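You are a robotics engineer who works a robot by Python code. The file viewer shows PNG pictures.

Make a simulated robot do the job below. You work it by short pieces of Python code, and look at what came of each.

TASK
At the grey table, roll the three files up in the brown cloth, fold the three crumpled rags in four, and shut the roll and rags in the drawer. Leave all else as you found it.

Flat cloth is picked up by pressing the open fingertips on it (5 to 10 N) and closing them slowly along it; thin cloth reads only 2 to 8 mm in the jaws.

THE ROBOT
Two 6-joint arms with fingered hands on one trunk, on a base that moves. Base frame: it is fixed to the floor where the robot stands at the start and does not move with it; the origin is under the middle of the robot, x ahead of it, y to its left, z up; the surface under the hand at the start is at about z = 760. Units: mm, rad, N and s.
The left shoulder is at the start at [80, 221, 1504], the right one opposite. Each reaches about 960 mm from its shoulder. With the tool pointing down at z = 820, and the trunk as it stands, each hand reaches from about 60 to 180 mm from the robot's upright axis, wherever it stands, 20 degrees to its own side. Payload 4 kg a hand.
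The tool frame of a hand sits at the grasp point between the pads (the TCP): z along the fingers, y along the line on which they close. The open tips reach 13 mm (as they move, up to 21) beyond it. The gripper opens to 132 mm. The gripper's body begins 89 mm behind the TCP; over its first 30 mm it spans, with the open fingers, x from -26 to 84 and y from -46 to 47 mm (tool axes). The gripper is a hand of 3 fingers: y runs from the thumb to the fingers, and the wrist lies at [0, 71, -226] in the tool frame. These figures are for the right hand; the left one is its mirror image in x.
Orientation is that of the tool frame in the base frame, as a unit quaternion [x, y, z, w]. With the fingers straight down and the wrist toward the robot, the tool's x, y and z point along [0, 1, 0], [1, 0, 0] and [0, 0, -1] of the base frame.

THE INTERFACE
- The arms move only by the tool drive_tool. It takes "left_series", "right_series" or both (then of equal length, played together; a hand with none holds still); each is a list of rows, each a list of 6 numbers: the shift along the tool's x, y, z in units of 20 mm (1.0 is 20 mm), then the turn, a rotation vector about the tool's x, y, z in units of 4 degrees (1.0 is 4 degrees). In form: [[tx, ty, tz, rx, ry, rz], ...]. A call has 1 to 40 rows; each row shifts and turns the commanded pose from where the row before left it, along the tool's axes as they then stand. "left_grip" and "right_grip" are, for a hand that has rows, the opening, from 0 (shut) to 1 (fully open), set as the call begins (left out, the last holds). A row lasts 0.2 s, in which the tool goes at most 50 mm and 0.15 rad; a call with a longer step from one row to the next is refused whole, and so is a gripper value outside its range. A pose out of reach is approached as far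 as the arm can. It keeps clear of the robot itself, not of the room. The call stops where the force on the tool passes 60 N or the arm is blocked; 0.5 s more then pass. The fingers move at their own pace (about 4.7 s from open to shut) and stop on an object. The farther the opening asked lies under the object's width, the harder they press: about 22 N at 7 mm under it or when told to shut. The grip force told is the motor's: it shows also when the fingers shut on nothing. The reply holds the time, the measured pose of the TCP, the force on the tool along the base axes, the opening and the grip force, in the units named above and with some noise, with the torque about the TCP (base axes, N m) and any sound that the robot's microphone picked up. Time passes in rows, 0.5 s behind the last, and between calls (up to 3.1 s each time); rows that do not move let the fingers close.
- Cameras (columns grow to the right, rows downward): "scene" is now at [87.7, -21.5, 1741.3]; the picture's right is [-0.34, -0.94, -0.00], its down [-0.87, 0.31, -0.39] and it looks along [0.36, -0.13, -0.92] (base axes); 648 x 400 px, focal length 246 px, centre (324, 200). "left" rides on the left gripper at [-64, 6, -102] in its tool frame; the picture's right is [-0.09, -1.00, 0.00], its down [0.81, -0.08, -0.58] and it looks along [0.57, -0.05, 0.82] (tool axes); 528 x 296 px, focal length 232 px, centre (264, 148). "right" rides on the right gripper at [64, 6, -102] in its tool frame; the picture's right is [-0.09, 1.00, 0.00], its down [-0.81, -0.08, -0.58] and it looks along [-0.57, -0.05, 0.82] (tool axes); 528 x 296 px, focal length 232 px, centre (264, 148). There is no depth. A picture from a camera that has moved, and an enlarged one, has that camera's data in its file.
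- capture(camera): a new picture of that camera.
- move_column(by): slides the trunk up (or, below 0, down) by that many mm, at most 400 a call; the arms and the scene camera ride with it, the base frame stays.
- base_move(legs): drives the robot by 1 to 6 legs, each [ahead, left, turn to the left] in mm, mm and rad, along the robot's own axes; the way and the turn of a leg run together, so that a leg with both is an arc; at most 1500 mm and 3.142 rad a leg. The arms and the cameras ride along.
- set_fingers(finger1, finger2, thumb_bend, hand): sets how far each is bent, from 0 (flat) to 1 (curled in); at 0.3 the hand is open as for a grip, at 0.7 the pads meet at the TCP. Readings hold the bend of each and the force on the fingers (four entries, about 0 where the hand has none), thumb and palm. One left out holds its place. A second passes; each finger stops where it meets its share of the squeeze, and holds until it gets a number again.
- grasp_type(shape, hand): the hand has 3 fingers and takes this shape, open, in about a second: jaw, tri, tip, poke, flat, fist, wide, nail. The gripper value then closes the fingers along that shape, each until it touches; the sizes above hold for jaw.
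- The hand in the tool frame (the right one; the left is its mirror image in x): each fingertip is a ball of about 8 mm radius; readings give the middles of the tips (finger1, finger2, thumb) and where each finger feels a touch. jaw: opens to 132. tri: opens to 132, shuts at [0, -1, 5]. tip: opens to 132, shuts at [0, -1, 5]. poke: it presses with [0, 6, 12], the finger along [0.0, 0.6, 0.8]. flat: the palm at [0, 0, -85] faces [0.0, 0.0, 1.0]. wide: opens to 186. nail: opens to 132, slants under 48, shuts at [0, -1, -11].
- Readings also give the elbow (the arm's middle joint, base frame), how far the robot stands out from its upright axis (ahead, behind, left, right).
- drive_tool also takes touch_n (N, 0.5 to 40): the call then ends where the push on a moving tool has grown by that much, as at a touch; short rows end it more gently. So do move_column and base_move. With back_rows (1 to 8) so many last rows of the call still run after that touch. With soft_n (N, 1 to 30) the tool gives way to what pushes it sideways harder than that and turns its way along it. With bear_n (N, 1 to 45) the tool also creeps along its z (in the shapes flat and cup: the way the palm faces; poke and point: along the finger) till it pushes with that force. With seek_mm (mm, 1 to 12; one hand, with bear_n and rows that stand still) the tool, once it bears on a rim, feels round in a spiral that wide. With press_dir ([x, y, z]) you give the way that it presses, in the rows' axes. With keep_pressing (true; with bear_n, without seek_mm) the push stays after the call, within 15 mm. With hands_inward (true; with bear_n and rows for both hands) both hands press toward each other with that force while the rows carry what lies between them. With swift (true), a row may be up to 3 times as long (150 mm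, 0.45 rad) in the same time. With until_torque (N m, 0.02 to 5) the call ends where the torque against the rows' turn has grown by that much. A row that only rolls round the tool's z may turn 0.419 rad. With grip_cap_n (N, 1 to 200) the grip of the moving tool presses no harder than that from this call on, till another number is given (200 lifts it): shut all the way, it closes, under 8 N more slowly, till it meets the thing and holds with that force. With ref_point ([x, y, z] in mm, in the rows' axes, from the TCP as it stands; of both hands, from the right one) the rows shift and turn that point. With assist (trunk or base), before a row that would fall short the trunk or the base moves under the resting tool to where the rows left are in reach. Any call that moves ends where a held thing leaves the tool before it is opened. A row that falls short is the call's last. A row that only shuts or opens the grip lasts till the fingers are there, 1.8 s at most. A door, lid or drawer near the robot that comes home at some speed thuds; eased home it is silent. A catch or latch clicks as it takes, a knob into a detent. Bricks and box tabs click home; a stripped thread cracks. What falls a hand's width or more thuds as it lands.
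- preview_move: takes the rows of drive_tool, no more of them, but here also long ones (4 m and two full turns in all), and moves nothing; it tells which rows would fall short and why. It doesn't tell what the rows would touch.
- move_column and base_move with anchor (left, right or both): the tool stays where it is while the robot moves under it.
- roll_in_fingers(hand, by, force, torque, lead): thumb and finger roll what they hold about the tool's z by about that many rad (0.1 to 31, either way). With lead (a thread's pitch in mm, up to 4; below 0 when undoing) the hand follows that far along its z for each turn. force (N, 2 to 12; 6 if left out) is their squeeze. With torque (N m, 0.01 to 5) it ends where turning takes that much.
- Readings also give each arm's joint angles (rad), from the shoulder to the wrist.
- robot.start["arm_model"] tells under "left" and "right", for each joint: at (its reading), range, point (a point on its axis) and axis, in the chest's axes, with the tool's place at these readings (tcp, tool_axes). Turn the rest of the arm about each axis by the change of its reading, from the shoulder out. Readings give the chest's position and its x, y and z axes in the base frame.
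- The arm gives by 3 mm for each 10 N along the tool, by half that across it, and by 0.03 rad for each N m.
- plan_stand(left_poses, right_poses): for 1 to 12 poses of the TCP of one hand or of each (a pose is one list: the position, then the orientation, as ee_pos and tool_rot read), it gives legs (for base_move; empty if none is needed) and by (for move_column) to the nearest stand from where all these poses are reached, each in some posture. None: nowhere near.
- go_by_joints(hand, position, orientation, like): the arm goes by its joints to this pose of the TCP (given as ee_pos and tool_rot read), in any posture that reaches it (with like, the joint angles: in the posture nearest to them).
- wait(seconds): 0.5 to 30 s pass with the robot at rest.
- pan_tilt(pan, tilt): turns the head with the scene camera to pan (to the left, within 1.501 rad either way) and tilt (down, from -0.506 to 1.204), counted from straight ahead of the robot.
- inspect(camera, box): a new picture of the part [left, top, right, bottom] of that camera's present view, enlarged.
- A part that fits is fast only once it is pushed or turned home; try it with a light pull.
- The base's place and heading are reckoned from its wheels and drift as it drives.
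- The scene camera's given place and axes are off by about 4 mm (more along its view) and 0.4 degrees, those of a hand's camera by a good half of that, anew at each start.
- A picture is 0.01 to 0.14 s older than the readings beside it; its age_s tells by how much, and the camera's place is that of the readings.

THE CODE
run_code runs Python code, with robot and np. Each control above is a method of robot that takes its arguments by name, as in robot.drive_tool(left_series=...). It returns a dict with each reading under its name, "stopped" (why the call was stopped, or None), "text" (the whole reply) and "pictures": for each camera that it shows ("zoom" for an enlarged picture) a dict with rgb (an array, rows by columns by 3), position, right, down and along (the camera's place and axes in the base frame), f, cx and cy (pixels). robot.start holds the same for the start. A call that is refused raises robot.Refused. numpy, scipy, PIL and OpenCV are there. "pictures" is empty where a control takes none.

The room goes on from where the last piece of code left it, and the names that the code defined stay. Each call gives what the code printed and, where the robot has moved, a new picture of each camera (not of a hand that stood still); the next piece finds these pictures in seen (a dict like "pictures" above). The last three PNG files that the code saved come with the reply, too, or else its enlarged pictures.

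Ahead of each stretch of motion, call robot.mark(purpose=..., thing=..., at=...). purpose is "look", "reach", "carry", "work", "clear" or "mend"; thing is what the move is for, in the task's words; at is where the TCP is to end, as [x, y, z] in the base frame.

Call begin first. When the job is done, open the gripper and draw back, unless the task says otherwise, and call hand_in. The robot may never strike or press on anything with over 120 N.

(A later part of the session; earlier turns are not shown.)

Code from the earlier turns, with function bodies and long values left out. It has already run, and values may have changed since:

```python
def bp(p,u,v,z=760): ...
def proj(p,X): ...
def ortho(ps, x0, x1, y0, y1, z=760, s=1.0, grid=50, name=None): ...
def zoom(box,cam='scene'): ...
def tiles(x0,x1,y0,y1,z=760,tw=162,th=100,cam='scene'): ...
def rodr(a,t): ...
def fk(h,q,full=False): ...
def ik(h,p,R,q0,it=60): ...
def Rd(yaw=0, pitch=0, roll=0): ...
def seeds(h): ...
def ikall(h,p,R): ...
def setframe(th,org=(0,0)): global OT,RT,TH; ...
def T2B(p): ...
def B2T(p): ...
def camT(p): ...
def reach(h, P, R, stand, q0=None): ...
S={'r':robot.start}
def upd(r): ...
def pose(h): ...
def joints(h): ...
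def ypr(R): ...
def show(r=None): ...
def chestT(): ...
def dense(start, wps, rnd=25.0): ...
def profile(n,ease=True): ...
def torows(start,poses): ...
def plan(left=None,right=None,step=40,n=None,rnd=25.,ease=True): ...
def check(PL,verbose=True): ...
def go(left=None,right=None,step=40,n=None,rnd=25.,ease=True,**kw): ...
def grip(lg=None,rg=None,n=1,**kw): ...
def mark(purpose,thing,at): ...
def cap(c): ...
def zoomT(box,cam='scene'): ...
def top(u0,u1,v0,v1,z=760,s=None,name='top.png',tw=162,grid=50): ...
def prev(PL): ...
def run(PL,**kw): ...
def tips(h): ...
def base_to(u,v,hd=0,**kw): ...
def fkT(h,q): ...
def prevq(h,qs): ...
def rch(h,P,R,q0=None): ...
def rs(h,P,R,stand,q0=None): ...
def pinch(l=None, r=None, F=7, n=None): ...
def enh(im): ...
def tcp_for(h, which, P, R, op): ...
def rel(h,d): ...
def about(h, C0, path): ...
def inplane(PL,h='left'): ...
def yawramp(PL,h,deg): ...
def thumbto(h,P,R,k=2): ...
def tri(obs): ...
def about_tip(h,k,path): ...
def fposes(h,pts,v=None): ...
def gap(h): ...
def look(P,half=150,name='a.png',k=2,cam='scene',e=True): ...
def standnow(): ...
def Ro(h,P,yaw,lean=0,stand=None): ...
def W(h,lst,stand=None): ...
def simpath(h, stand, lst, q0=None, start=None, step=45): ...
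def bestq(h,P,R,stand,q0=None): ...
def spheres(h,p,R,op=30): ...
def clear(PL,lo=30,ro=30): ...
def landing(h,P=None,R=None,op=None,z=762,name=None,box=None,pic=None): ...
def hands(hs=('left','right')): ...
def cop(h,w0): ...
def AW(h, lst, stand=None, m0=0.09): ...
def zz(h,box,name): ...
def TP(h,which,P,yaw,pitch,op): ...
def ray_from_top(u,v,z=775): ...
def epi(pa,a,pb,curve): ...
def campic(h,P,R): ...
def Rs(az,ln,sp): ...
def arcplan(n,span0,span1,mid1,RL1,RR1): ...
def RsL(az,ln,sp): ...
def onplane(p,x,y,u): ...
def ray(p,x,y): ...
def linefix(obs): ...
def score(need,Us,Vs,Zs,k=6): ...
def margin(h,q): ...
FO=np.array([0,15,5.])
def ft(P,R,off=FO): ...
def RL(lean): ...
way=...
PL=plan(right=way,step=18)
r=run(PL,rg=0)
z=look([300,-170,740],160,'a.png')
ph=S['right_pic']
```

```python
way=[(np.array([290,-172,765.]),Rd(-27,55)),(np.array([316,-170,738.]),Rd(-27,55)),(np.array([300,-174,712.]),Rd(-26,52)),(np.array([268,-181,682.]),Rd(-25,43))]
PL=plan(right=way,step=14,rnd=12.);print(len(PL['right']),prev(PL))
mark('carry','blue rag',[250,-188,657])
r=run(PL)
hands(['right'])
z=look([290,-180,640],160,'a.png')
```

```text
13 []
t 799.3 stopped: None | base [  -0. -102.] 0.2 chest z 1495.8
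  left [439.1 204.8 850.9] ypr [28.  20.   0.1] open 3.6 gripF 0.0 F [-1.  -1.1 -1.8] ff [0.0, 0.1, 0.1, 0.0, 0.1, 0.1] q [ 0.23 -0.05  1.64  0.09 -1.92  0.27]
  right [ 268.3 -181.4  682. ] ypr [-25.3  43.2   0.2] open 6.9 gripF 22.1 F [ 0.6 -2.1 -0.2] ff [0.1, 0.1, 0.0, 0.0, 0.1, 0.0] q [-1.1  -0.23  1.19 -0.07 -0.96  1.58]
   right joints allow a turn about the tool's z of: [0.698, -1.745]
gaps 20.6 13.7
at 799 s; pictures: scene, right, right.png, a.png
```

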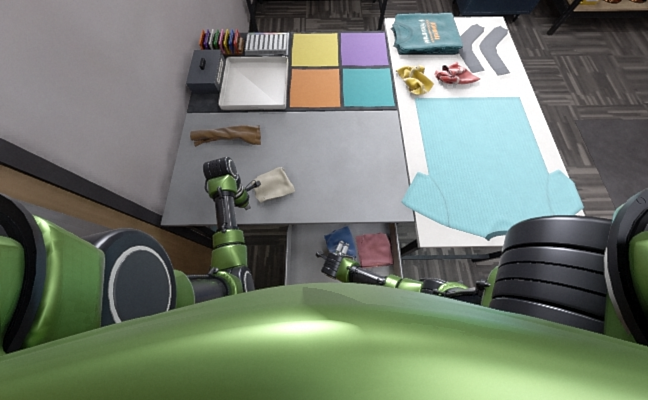

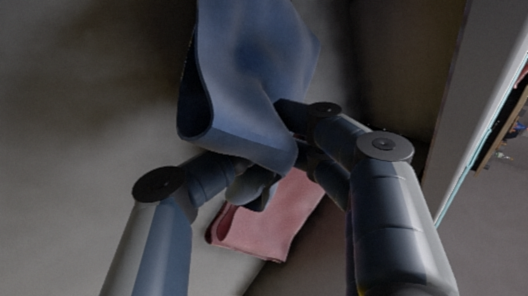

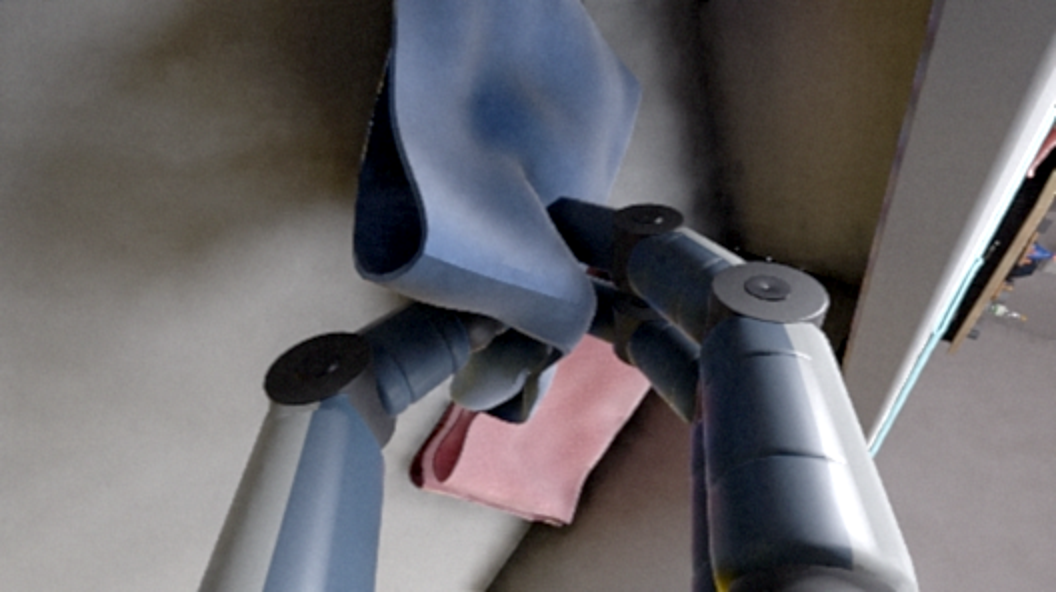

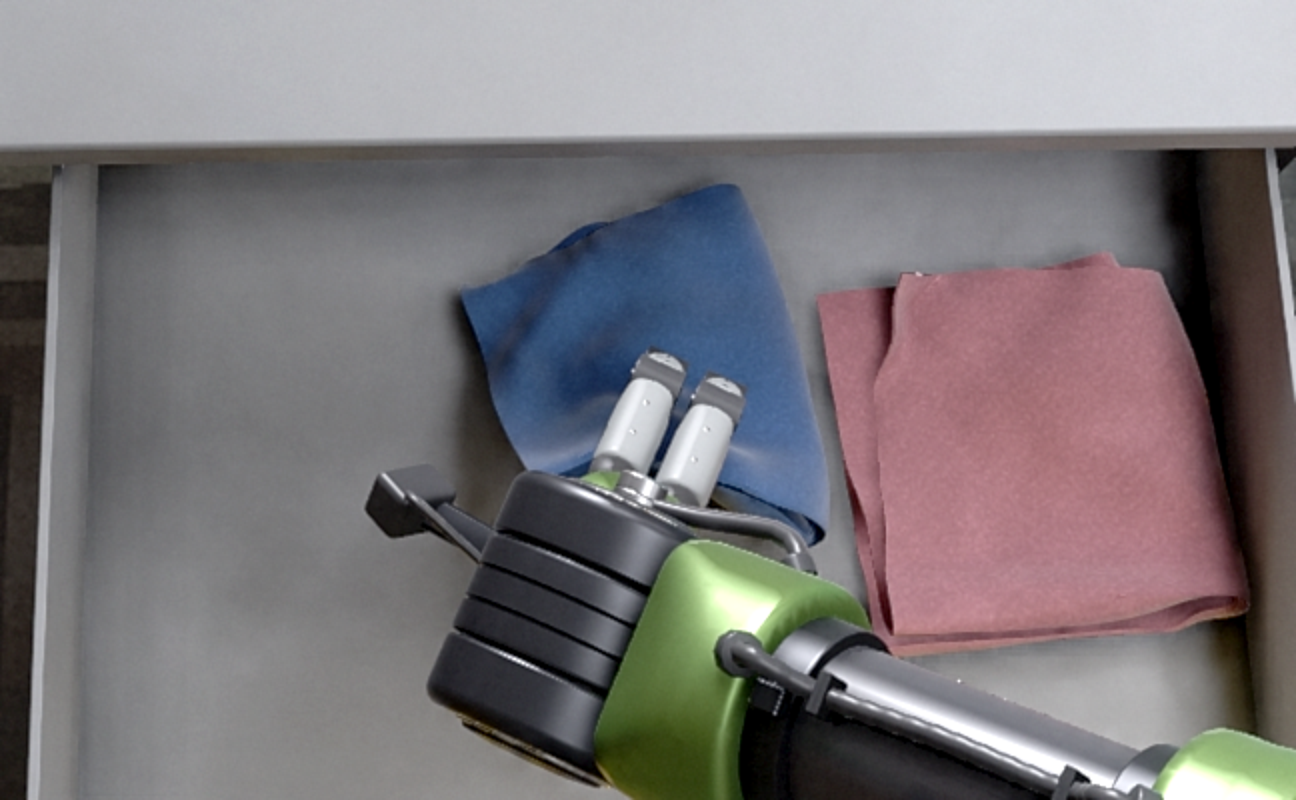

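```python
way=[(np.array([252,-188,666.]),Rd(-32,37)),(np.array([241,-192,657.]),Rd(-36,32))]
r=go(right=way,step=10)
mark('clear','blue rag',[215,-175,700])
grip(rg=42,n=6)
hands(['right'])
z=look([290,-180,640],160,'a.png')
```

```text
t 802.0 stopped: None | base [  -0. -102.] 0.2 chest z 1495.8
  left [439.2 204.7 850.9] ypr [28.  20.   0.1] open 3.6 gripF 0.1 F [-1.2 -1.3 -1.5] ff [0.0, 0.0, 0.0, 0.1, 0.0, 0.0] q [ 0.23 -0.05  1.64  0.09 -1.92  0.27]
  right [ 241.3 -191.8  656.9] ypr [-35.5  31.9  -0.2] open 6.9 gripF 22.1 F [-0.3 -2.6 -0.3] ff [0.0, 0.1, 0.0, 0.0, 0.0, 0.1] q [-0.98 -0.22  1.15  0.18 -0.93  1.5 ]
   right joints allow a turn about the tool's z of: [0.698, -1.92]
t 803.9 stopped: None | base [  -0. -102.] 0.2 chest z 1495.8
  left [439.2 204.7 850.9] ypr [28.  20.   0.1] open 3.6 gripF 0.1 F [-1.3 -1.2 -1.8] ff [0.0, 0.0, 0.0, 0.1, 0.0, 0.0] q [ 0.23 -0.05  1.64  0.09 -1.92  0.27]
  right [ 241.4 -191.8  656.8] ypr [-35.5  31.9  -0.2] open 42.6 gripF 0.0 F [-0.3 -2.9  0. ] ff [0.0, 0.0, 0.0, 0.0, 0.0, 0.0] q [-0.98 -0.22  1.15  0.18 -0.93  1.5 ]
   right joints allow a turn about the tool's z of: [0.698, -1.92]
gaps 20.6 59.7
at 804 s; pictures: scene, right, right.png, a.png
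```

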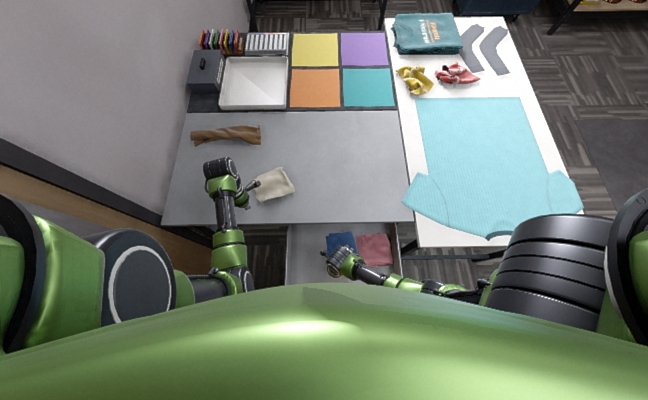

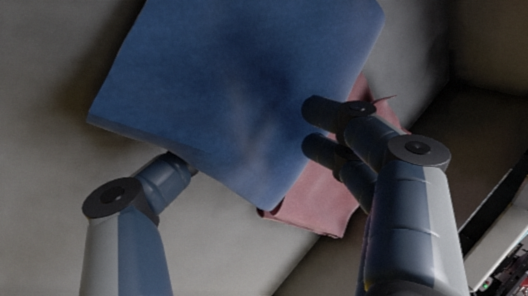

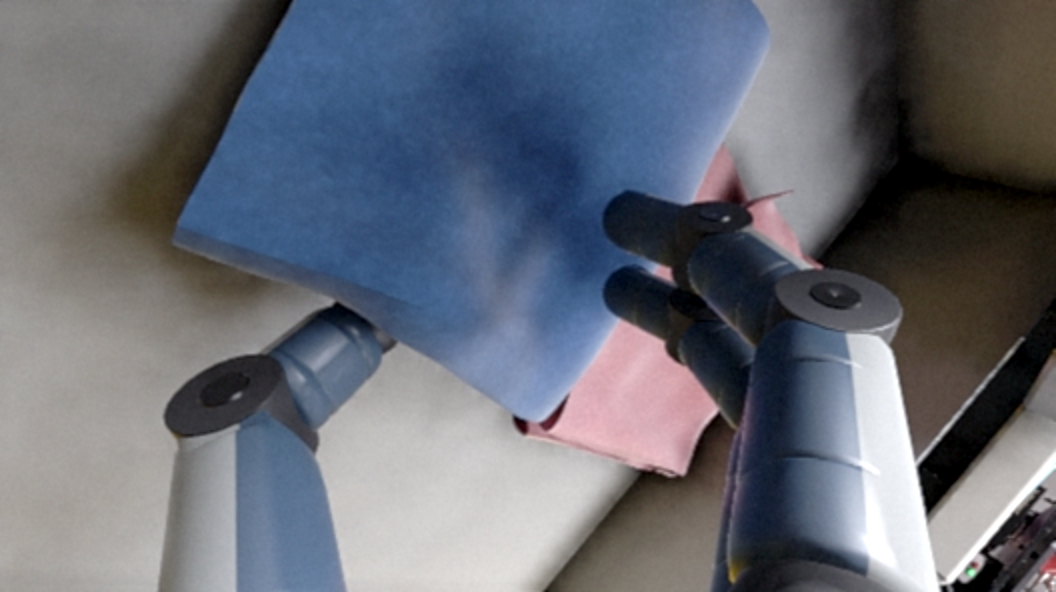

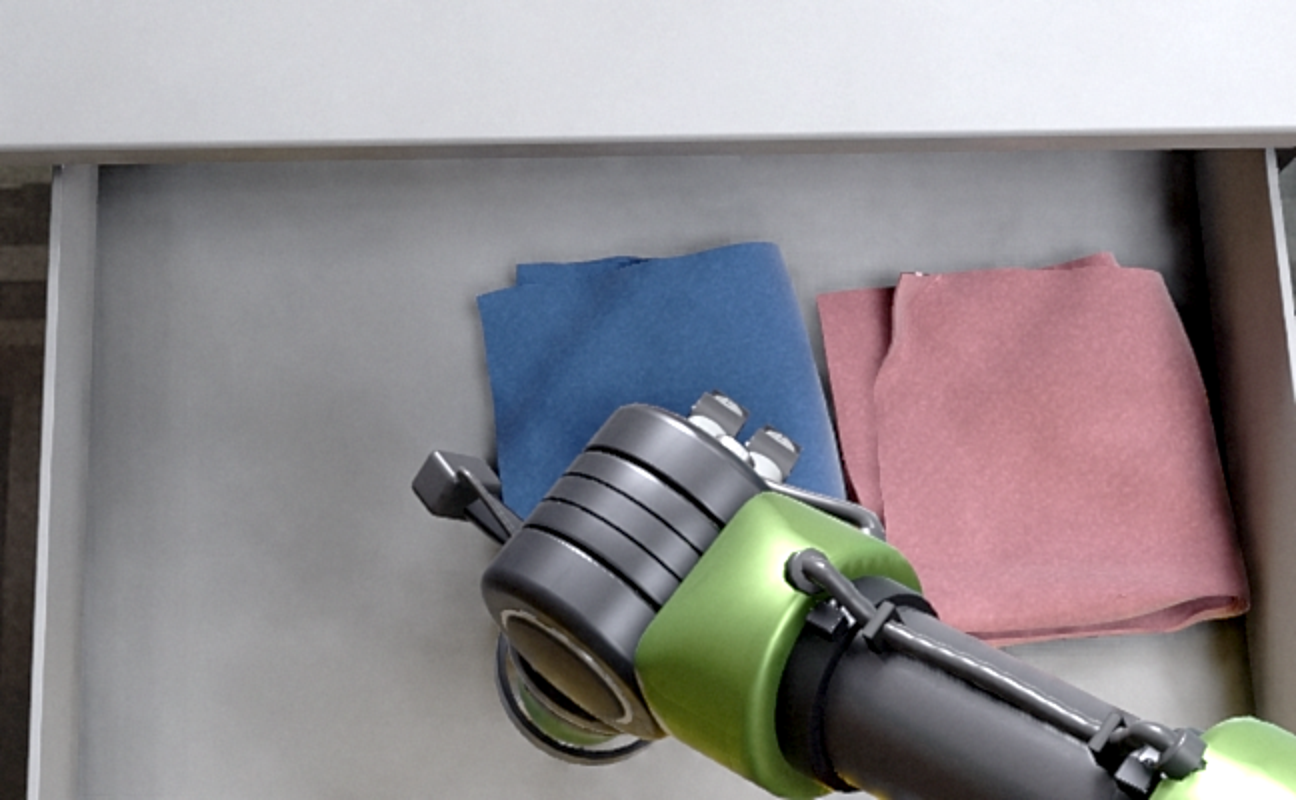

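```python
way=[(np.array([212,-172,660.]),Rd(-34,27)),(np.array([208,-172,715.]),Rd(-30,27)),(np.array([235,-260,800.]),Rd(-12,28)),(np.array([290,-345,850.]),Rd(0,28))]
Rl=Rd(17,0);FO2=np.array([0,18.3,4.7])
wl=[(np.array([490,125,832.]),Rd(20,10)),ft([520,100,803],Rd(17,3),FO2)]
PL=plan(right=way,left=wl,step=32,rnd=12.);print(len(PL['right']),prev(PL),clear(PL,20,42).min())
for P,R in (ft([520,100,772],Rl,FO2),ft([462,-28,772],Rd(-2,0),FO2),ft([367,-30,772],Rd(0,50),FO2)):
    q,ok=reach('left',P,R,standnow(),joints('left'));print(ok,round(margin('left',q),2))
mark('reach','beige rag',wl[-1][0])
r=run(PL,lg=20)
hands(['left'])
top(170,420,-440,80,z=635,name='top.png',tw=81)
landing('left',z=768,name='a.png') if False else None
```

```text
12 [] 290
True 0.17
True 0.1
True 0.8
t 806.9 stopped: None | base [  -0. -102.] 0.2 chest z 1495.8
  left [502.4  94.7 806.7] ypr [16.9  3.1  0.1] open 18.9 gripF 0.0 F [-1.9 -0.6 -1.2] ff [0.0, 0.1, 0.0, 0.1, 0.1, 0.0] q [-0.01  0.32  1.02  0.19 -1.95  0.32]
  right [ 289.4 -345.7  850.5] ypr [-0.  27.8  0.1] open 42.6 gripF 0.0 F [-0.3 -0.4  0.1] ff [0.0, 0.0, 0.1, 0.1, 0.0, 0.1] q [ 0.12 -0.56  2.02 -0.02 -1.67 -0.12]
   left joints allow a turn about the tool's z of: [3.316, -2.618] | right joints allow a turn about the tool's z of: [0.175, -2.793]
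gaps 36.9 59.7
at 807 s; pictures: scene, right, left, left.png, top.png
```

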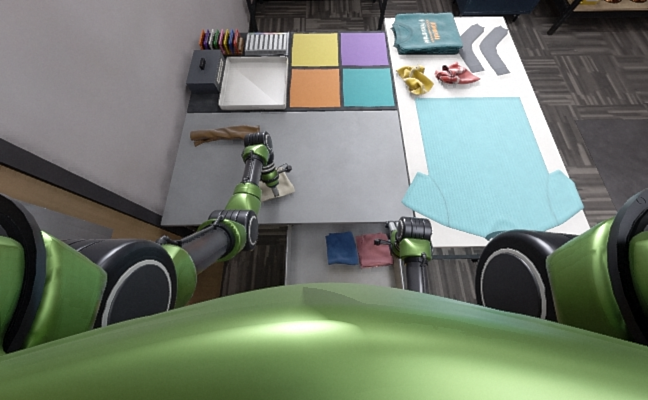

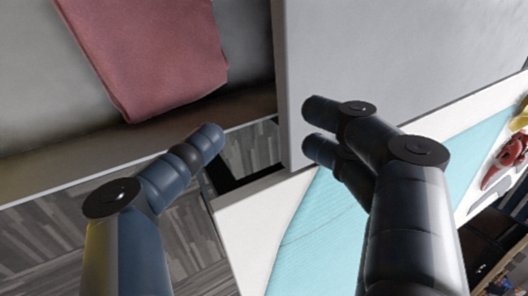

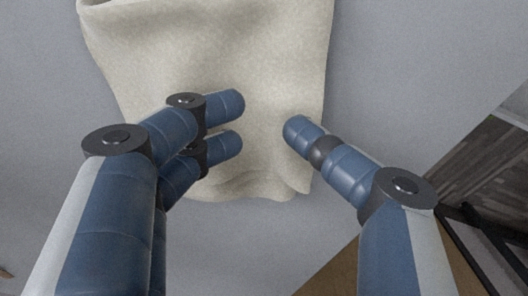

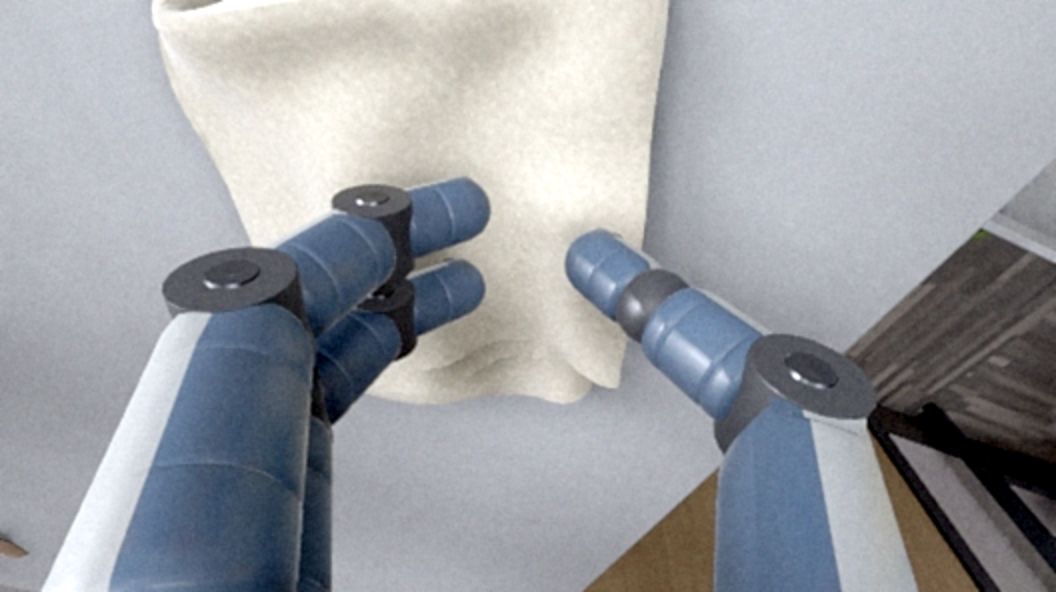

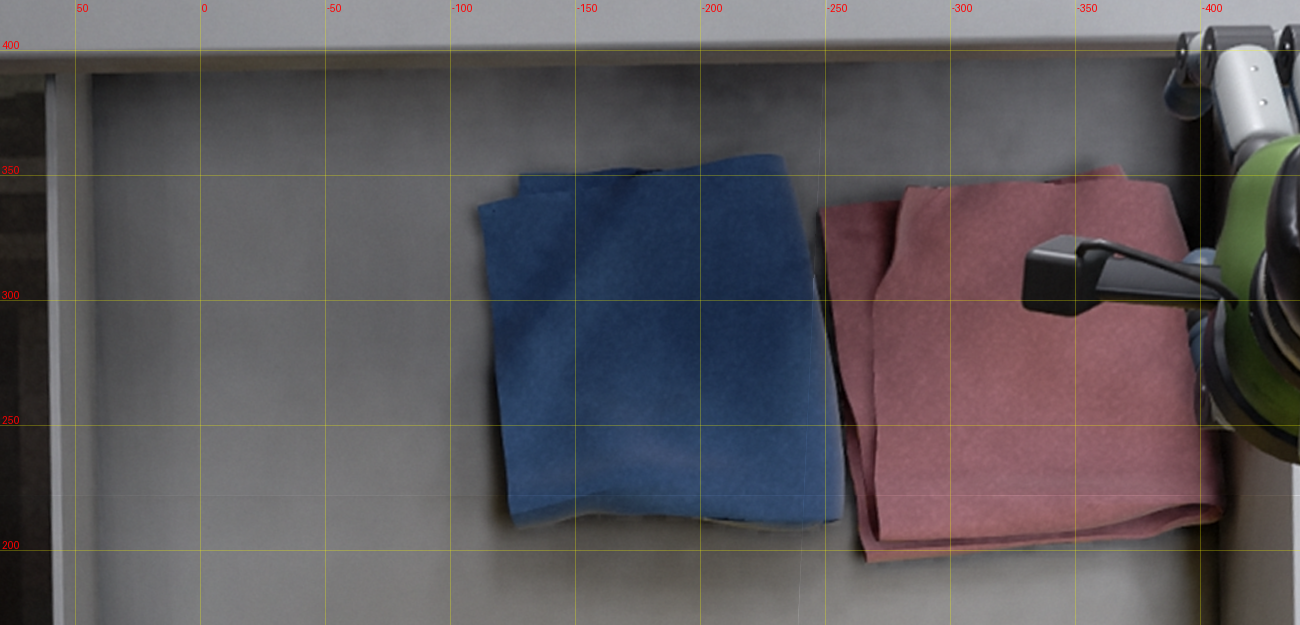

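```python
p=S['left_pic']
for x,y in((668,0),(645,240),(620,385),(160,25),(250,245)): print(bp(p,x/2,y/2,772).round(0))
Rl=Rd(17,0)
r=go(left=[ft([521,99,784],Rl,FO2)],step=20)
r=go(left=[ft([521,99,766],Rl,FO2)],step=3,ease=False,touch_n=5)
print(tips('left').round(1))
hands(['left'])
```

```text
[494.  29. 772.]
[465.  89. 772.]
[440. 152. 772.]
[615.  85. 772.]
[588. 146. 772.]
t 807.8 stopped: None | base [  -0. -102.] 0.2 chest z 1495.8
  left [503.7  93.2 788.8] ypr [17.3  0.1 -0.1] open 18.9 gripF 0.0 F [-1.8 -0.4 -1.3] ff [0.0, 0.0, 0.0, 0.0, 0.1, 0.0] q [-0.    0.4   0.83  0.21 -1.9   0.3 ]
  right [ 289.4 -345.6  850. ] ypr [ 0.  27.9  0. ] open 42.6 gripF 0.0 F [ 0.3 -1.1  0. ] ff [0.0, 0.0, 0.0, 0.0, 0.0, 0.0] q [ 0.12 -0.56  2.02 -0.02 -1.67 -0.12]
   left joints allow a turn about the tool's z of: [3.316, -2.618]
t 809.7 stopped: stopped in row 7 (left hand): the force on the tool changed by as much as was asked; the commanded pose now lies on the row's line, as far along as the tool got | base [  -0. -102.] 0.2 chest z 1495.8
  left [504.2  93.9 777.6] ypr [16.9 -0.  -0.2] open 19.9 gripF 0.1 F [-0.2  0.3  1.8] ff [0.0, 0.0, 0.0, 0.0, 0.0, 0.0] q [-0.    0.43  0.75  0.2  -1.84  0.28]
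  right [ 289.6 -345.7  850. ] ypr [ 0.  27.9  0. ] open 42.6 gripF 0.1 F [ 0.1 -0.5  0.7] ff [0.0, 0.0, 0.0, 0.0, 0.0, 0.0] q [ 0.12 -0.56  2.02 -0.02 -1.67 -0.12]
   left joints allow a turn about the tool's z of: [3.316, -2.618] | stopped in row 7 (left hand): the force on the tool changed by as much as was asked; the commanded pose now lies on the row's line, as far along as the tool got
[[524.1  87.5 772.7]
 [517.6 110.8 772.2]
 [485.9  87.8 773.5]]
gaps 36.8 59.7
at 810 s; pictures: scene, left, left.png
```

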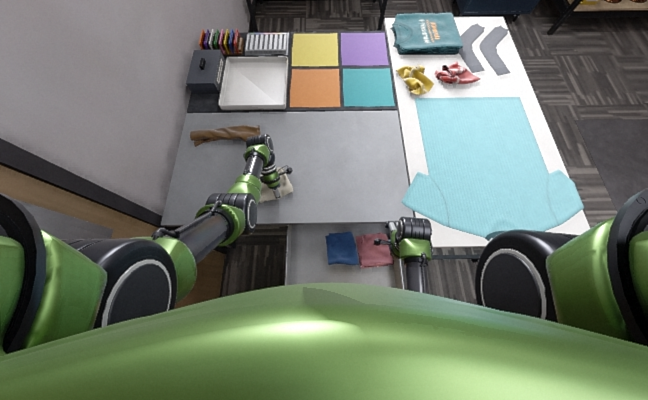

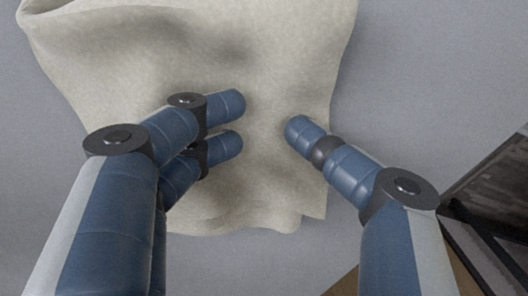

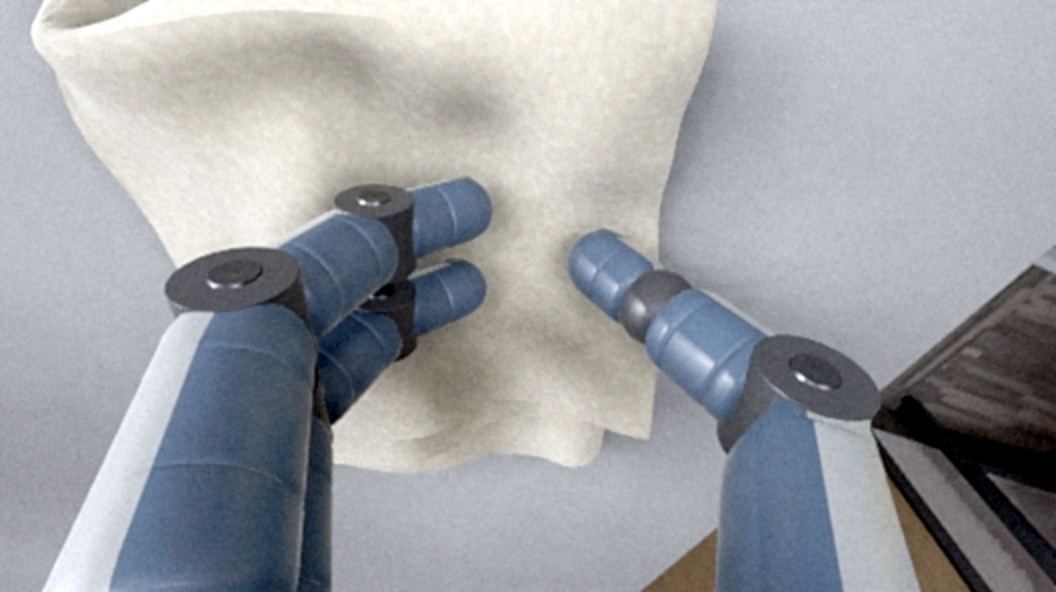

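```python
z=771.6
way=[ft([500,35,z],Rd(8,0.5),FO2),ft([470,-30,z],Rd(-3,0.5),FO2)]
PL=plan(left=way,step=20);print(len(PL['left']),prev(PL))
mark('carry','beige rag',[352,-34,764])
r=run(PL)
print(tips('left').round(1))
hands(['left'])
z_=look([480,-30,765],130,'a.png')
```

```text
9 []
t 812.1 stopped: None | base [  -0. -102.] 0.2 chest z 1495.9
  left [451.3 -29.7 776.6] ypr [-2.9  0.3  0. ] open 15.8 gripF 0.9 F [0.1 1.1 3.4] ff [0.0, 0.0, 0.0, 0.0, 0.1, 0.0] q [-0.33  0.32  0.91  0.18 -1.9   0.27]
  right [ 289.3 -345.9  849.9] ypr [ 0.  27.9  0. ] open 42.6 gripF 0.0 F [-0.5 -1.5  0.2] ff [0.0, 0.0, 0.0, 0.1, 0.0, 0.1] q [ 0.12 -0.56  2.02 -0.02 -1.67 -0.12]
   left joints allow a turn about the tool's z of: [3.316, -2.618]
[[464.7 -42.6 772.4]
 [465.7 -18.3 771.8]
 [434.7 -28.9 773.8]]
gaps 30.5 59.7
at 812 s; pictures: scene, left, left.png, a.png
```

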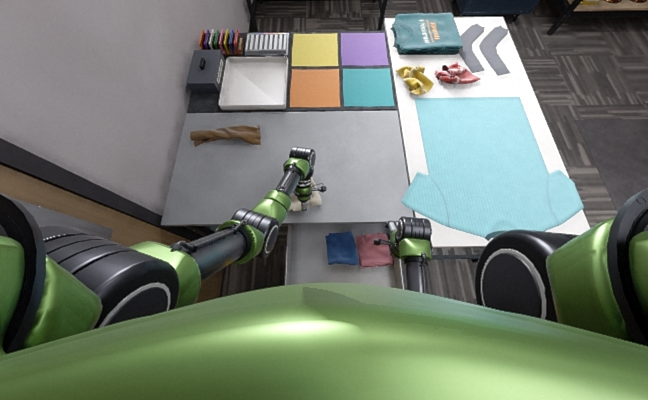

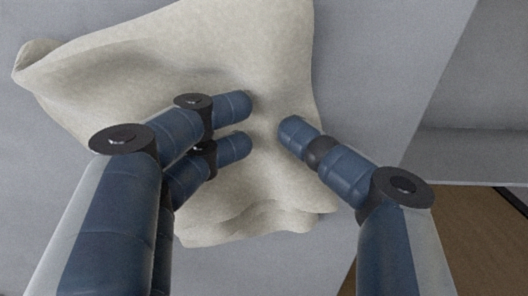

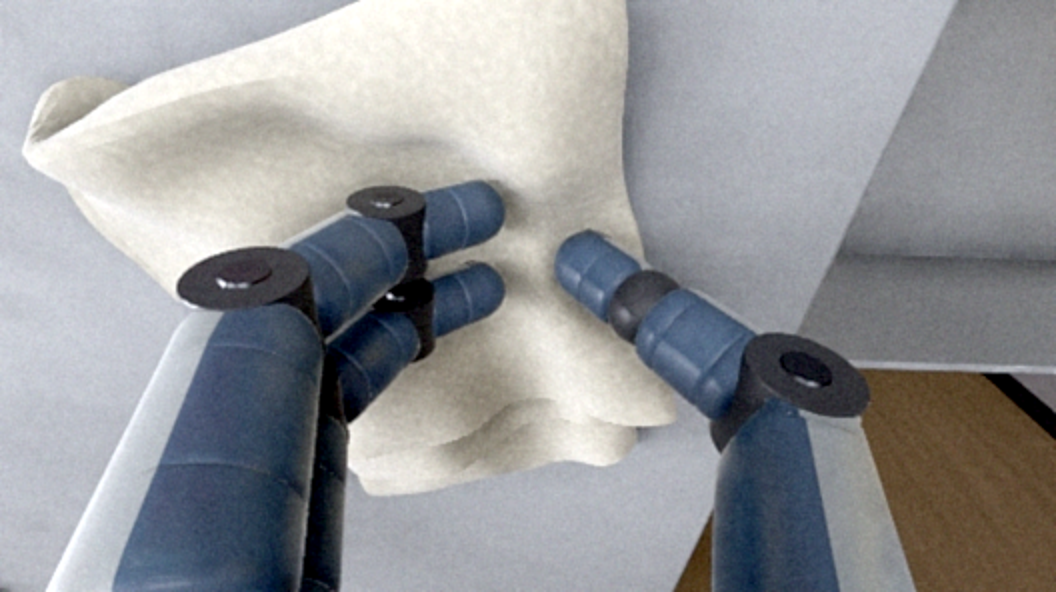

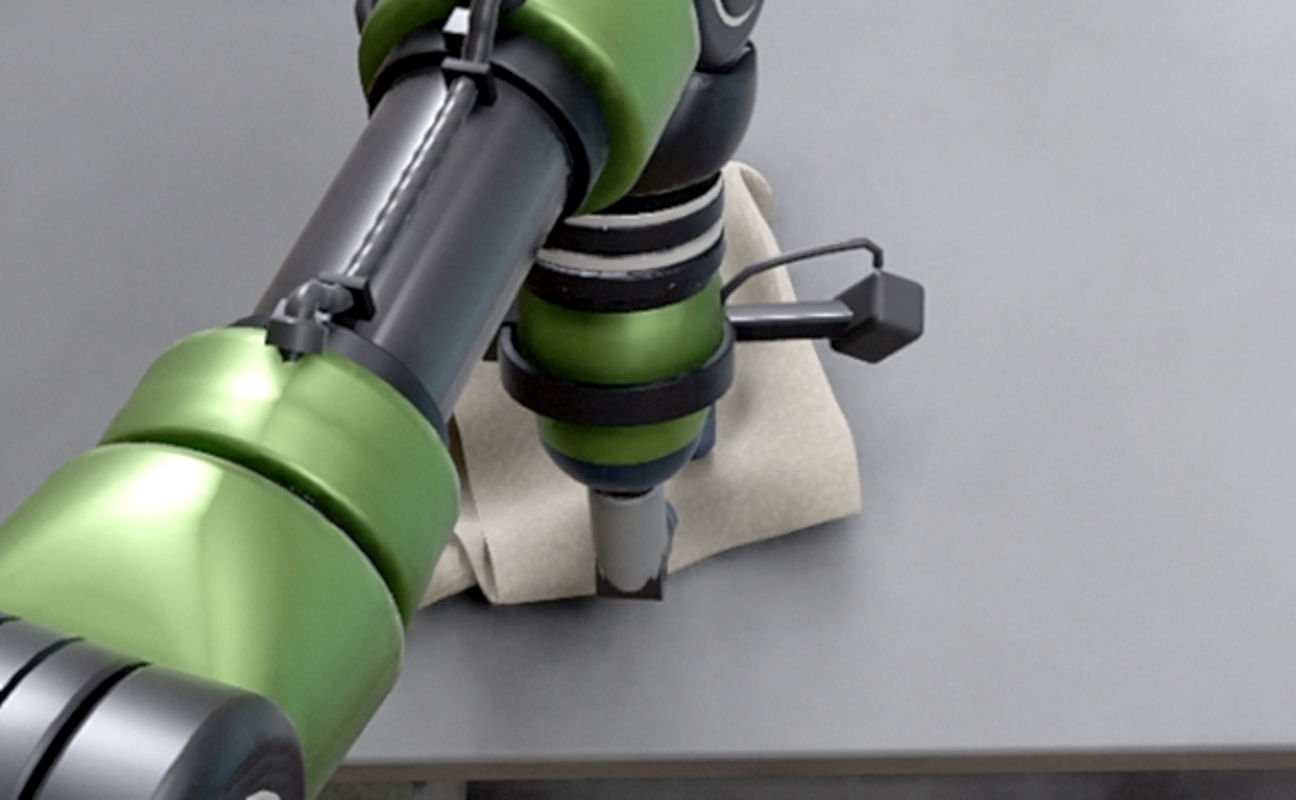

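```python
z=771.6
r=go(left=[ft([462,-32,z],Rd(-7,-4),FO)],n=2)
r=upd(robot.set_fingers(finger1=0.66,finger2=0.66,thumb_bend=0.25,hand='left'));print(tips('left').round(1))
way=[ft([443,-30,z],Rd(-7,0)),ft([408,-28,z],Rd(-6,24)),ft([365.5,-27,z-0.2],Rd(-5,50))]
PL=plan(left=way,step=17);print(len(PL['left']),prev(PL))
print([tuple(int(x) for x in (P+R@[0,-80.5,1.5]).round(0)) for P,R in PL['left']])
r=run(PL)
print(tips('left').round(1))
hands(['left'])
z_=look([400,-30,765],160,'a.png')
```

```text
t 813.0 stopped: None | base [  -0. -102.] 0.2 chest z 1495.8
  left [447.6 -30.7 777.6] ypr [-7.3 -3.9  0.1] open 16.0 gripF 0.0 F [0.3 0.1 2.7] ff [0.0, 0.0, 0.1, 0.0, 0.0, 0.0] q [-0.33  0.39  0.8   0.15 -1.93  0.2 ]
  right [ 289.3 -346.   850. ] ypr [ 0.  27.9  0. ] open 42.6 gripF 0.0 F [-0.3 -0.8  0.7] ff [0.1, 0.1, 0.0, 0.1, 0.0, 0.1] q [ 0.12 -0.56  2.02 -0.02 -1.67 -0.12]
   left joints allow a turn about the tool's z of: [3.316, -2.793]
[[459.8 -43.9 771.9]
 [462.  -20.2 771.9]
 [371.1 -20.3 779.6]]
21 []
[(362, -20, 780), (353, -19, 776), (346, -18, 771), (341, -18, 767), (338, -18, 762), (334, -18, 758), (331, -18, 753), (328, -18, 749), (325, -19, 744), (322, -19, 740), (319, -19, 735), (317, -19, 731), (314, -19, 727), (312, -20, 723), (310, -20, 719), (308, -20, 715), (306, -20, 711), (305, -21, 708), (303, -21, 704), (302, -21, 702), (302, -21, 700)]
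t 819.8 stopped: None | base [  -0. -102.] 0.2 chest z 1495.9
  left [351.7 -25.2 762.4] ypr [-4.4 50.  -0.3] open 81.9 gripF 0.0 F [ 0.9 -2.  -0.8] ff [0.1, 0.0, 0.0, 0.0, 0.0, 0.0] q [-0.73 -0.38  1.54 -0.12 -1.02  0.7 ]
  right [ 288.5 -345.6  850.3] ypr [ 0.  27.9  0. ] open 42.6 gripF 0.1 F [-0.4 -0.9  0. ] ff [0.0, 0.0, 0.1, 0.0, 0.0, 0.0] q [ 0.12 -0.56  2.02 -0.02 -1.67 -0.12]
   left joints allow a turn about the tool's z of: [3.84, -1.571]
[[364.9 -37.3 771.1]
 [367.3 -15.  771.3]
 [301.8 -21.2 699.9]]
gaps 96.1 59.7
at 820 s; pictures: scene, left, left.png, a.png
```

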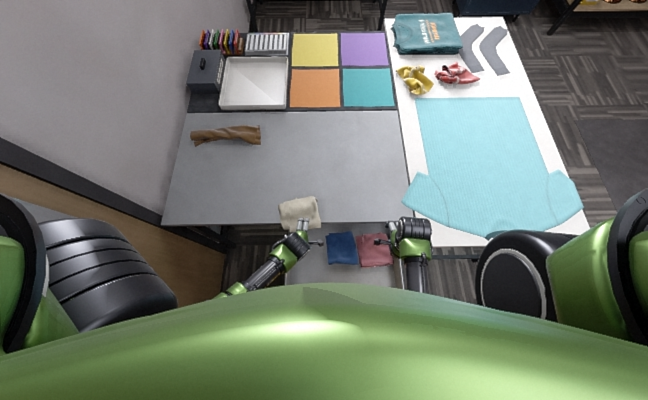

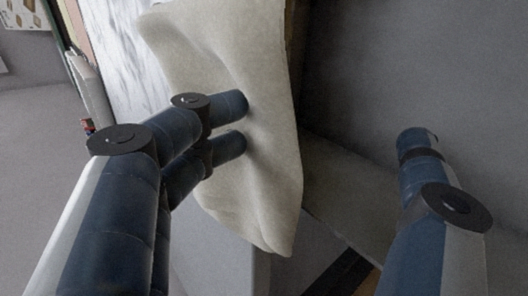

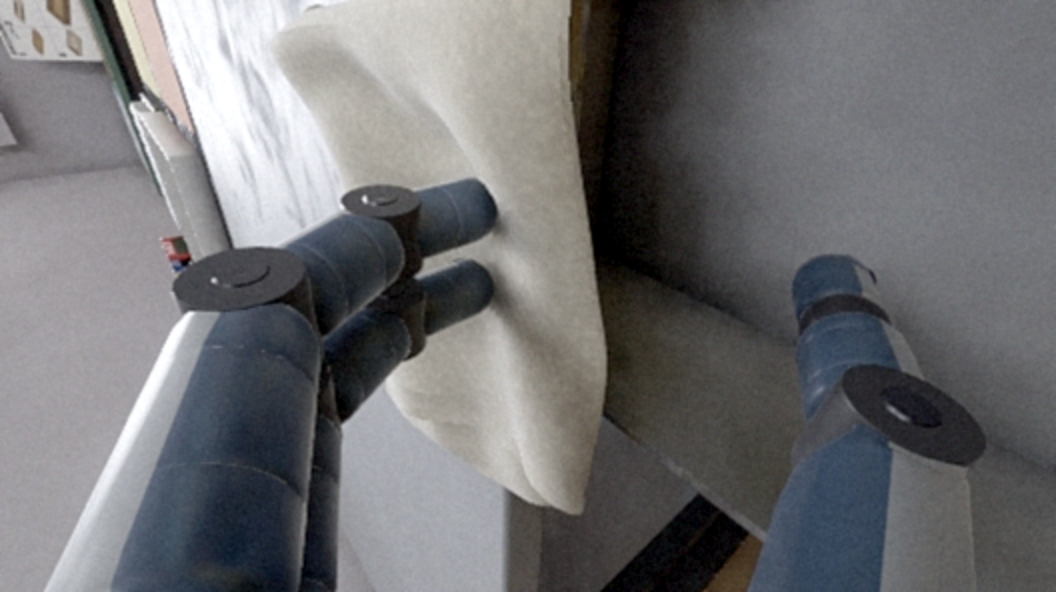

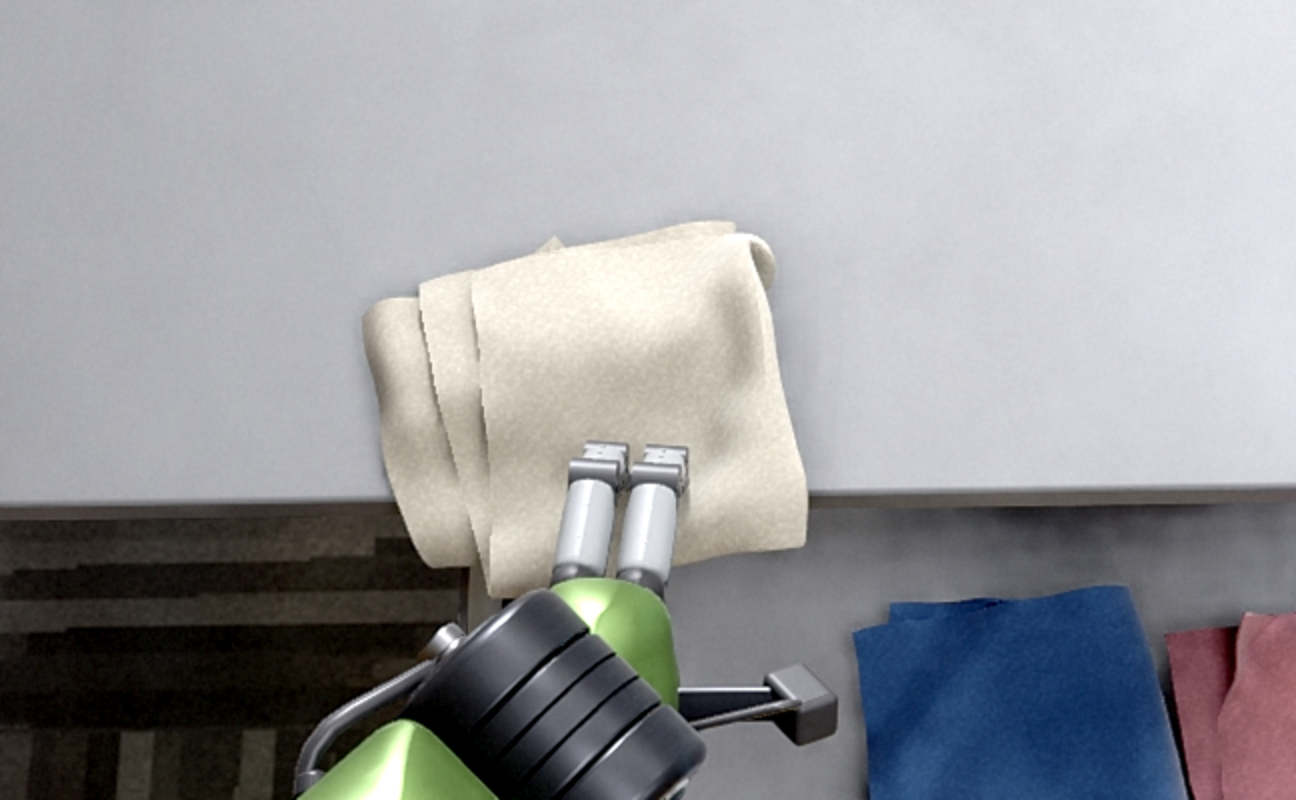

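```python
mark('reach','beige rag',pose('left')[0])
r=upd(robot.set_fingers(thumb_bend=0.8,hand='left'));show();print(r['left_fingertips'],r['left_bend'])
hands(['left']);import shutil;shutil.copy('left.png','b.png')
way=[(np.array([335,-28,776.]),Rd(-6,52)),(np.array([300,-33,797.]),Rd(-8,54)),(np.array([262,-36,797.]),Rd(-8,54))]
PL=plan(left=way,step=16);print(len(PL['left']),prev(PL),clear(PL,4,42).min())
if gap('left')>17:
    mark('carry','beige rag',way[-1][0])
    r=run(PL,lg=0)
    print(r['left_fingertips'])
    hands(['left'])
    z=look([300,-30,740],160,'a.png')
```

```text
t 821.2 stopped: None | base [  -0. -102.] 0.2 chest z 1495.9
  left [351.6 -25.  762.6] ypr [-4.4 50.  -0.3] open 9.0 gripF 0.1 F [ 1.1 -1.8  1.3] ff [0.0, 0.0, 0.1, 0.0, 0.1, 0.1] q [-0.72 -0.38  1.54 -0.12 -1.02  0.7 ]
  right [ 288.6 -345.7  850.4] ypr [ 0.  27.9  0. ] open 42.6 gripF 0.0 F [-0.3 -1.  -0.4] ff [0.1, 0.1, 0.0, 0.0, 0.0, 0.1] q [ 0.12 -0.56  2.02 -0.02 -1.67 -0.12]
[[-12.6, 18.1, 6.2], [12.5, 17.4, 4.8], [-0.1, -2.9, -0.1]] [0.64, 0.64, 0.74]
gaps 20.6 59.7
8 [] 166
t 823.5 stopped: None | base [  -0. -102.] 0.2 chest z 1495.8
  left [262.9 -35.  795.7] ypr [-8.3 53.9  0.1] open 6.1 gripF 22.3 F [ 1.  -1.7 -3. ] ff [0.1, 0.0, 0.0, 0.1, 0.0, 0.0] q [-1.24 -0.54  1.71 -0.25 -1.07  1.21]
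  right [ 288.7 -345.5  850.4] ypr [ 0.  27.9  0. ] open 42.6 gripF 0.1 F [-0.1 -0.8  0.7] ff [0.0, 0.0, 0.0, 0.0, 0.0, 0.0] q [ 0.12 -0.56  2.02 -0.02 -1.67 -0.12]
   left joints allow a turn about the tool's z of: [2.967, -1.047]
[[-12.2, 14.9, 5.1], [11.8, 13.8, 5.0], [0.1, -1.3, 1.6]]
gaps 15.7 59.7
at 824 s; pictures: scene, left, b.png, left.png, a.png
```

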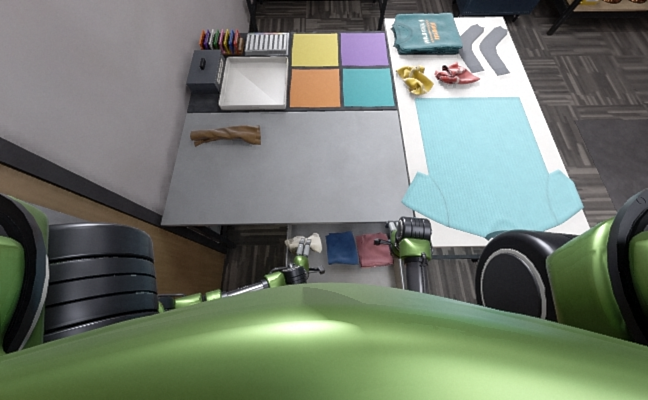

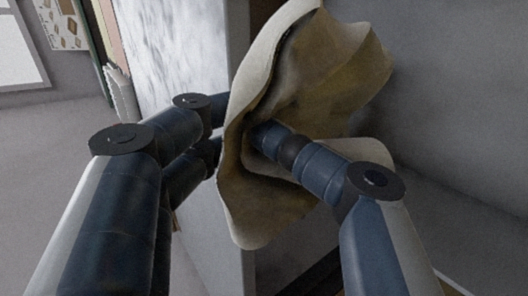

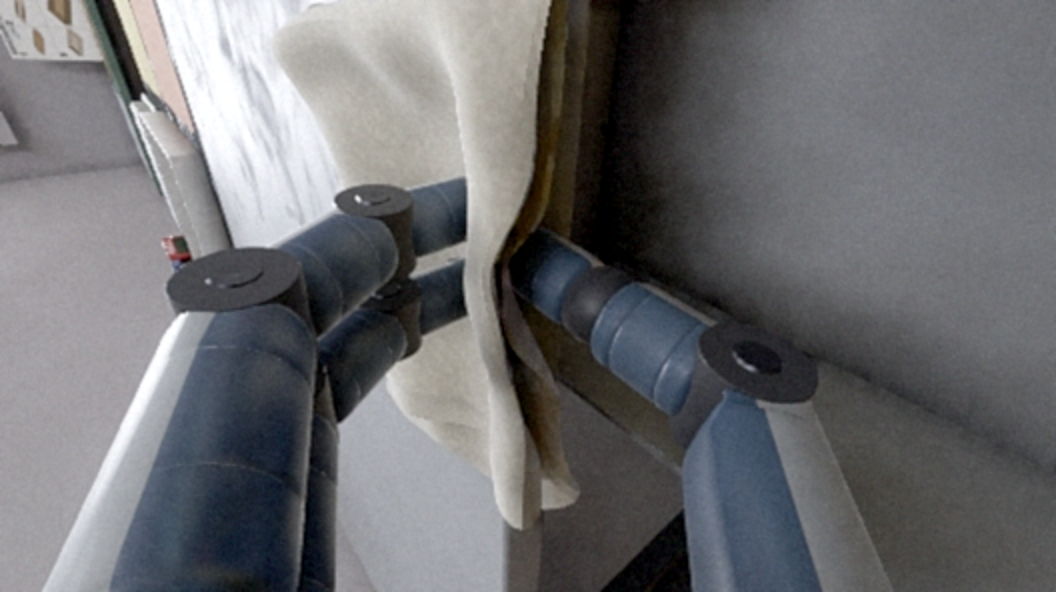

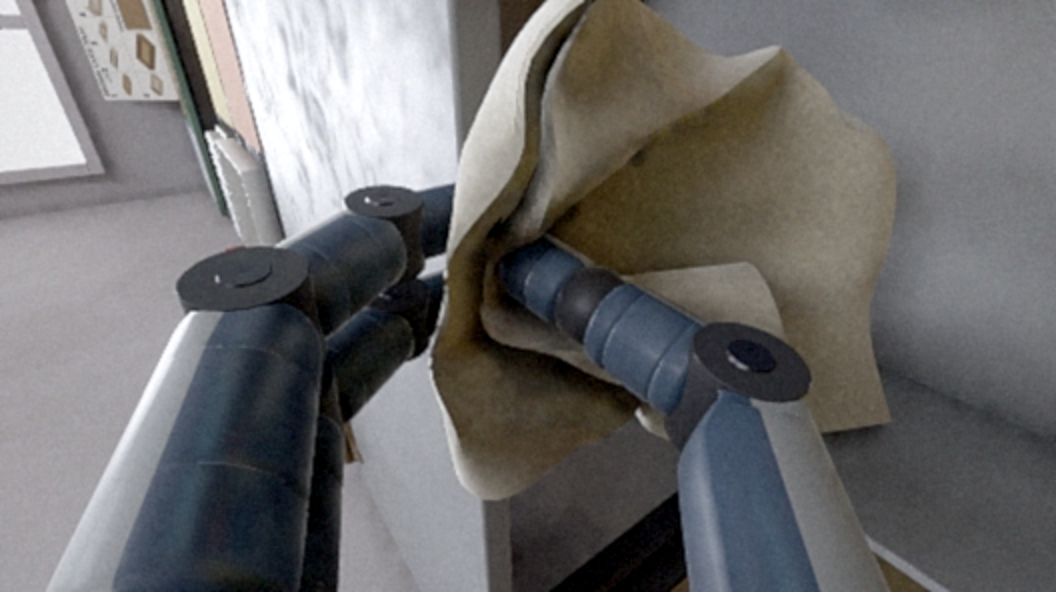

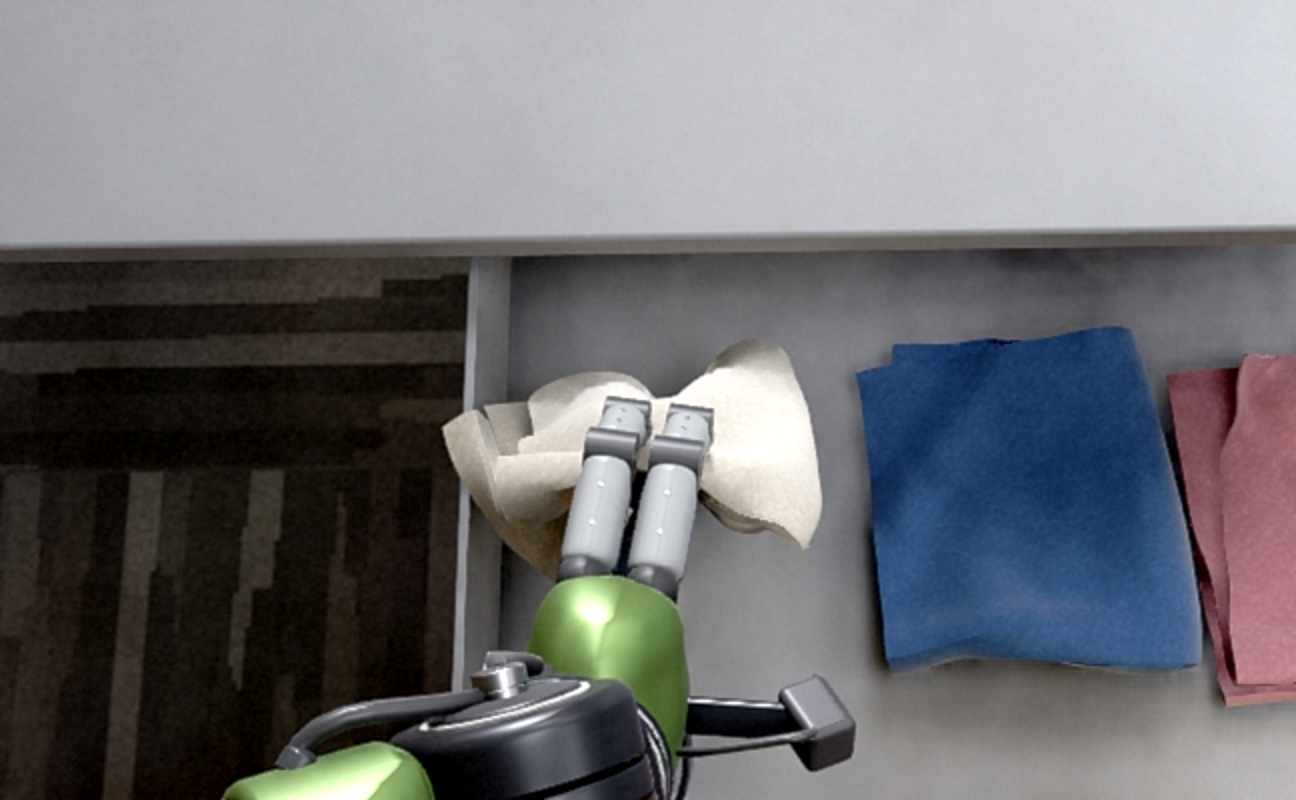

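```python
ph=S['left_pic'];P0=pose('left')[0]
for nm,a,b in(('4th corner',(557,578),(888,420)),('3rd corner',(445,432),(640,410)),('top near-left',(497,458),(490,497)),('far right',(755,340),(780,48))):
    print(nm,tri([(z,a[0]/2,a[1]/2),(ph,b[0]/2,b[1]/2)]))
for nm,b,L in(('4th',(888,420),(130,150)),('bot near-left',(755,265),(70,85)),('far mid',(895,180),(100,115)),('far right',(780,48),(110,130))):
    d=bp(ph,b[0]/2,b[1]/2,600)-ph['position'];d/=np.linalg.norm(d)
    ts=np.arange(90,400);pts=ph['position']+ts[:,None]*d;dist=np.linalg.norm(pts-P0,axis=1)
    print(nm,[ (pts[np.argmin(abs(dist-l))]-P0).round(0) for l in L])
```

```text
4th corner (array([213.9,   5.9, 724.5]), [20.9, 20.9])
3rd corner (array([285. ,  59.6, 720.4]), [9.8, 9.8])
top near-left (array([258.4,  23.8, 817. ]), [6.8, 6.8])
far right (array([396.1, -72.5, 448.9]), [12.6, 12.6])
4th [array([-67.,  55., -97.]), array([ -64.,   68., -117.])]
bot near-left [array([-27.,   6., -65.]), array([-19.,  13., -81.])]
far mid [array([-47., -21., -86.]), array([ -41.,  -17., -106.])]
far right [array([ -1., -51., -97.]), array([  10.,  -51., -119.])]
at 824 s; pictures: none, as the robot has not moved
```

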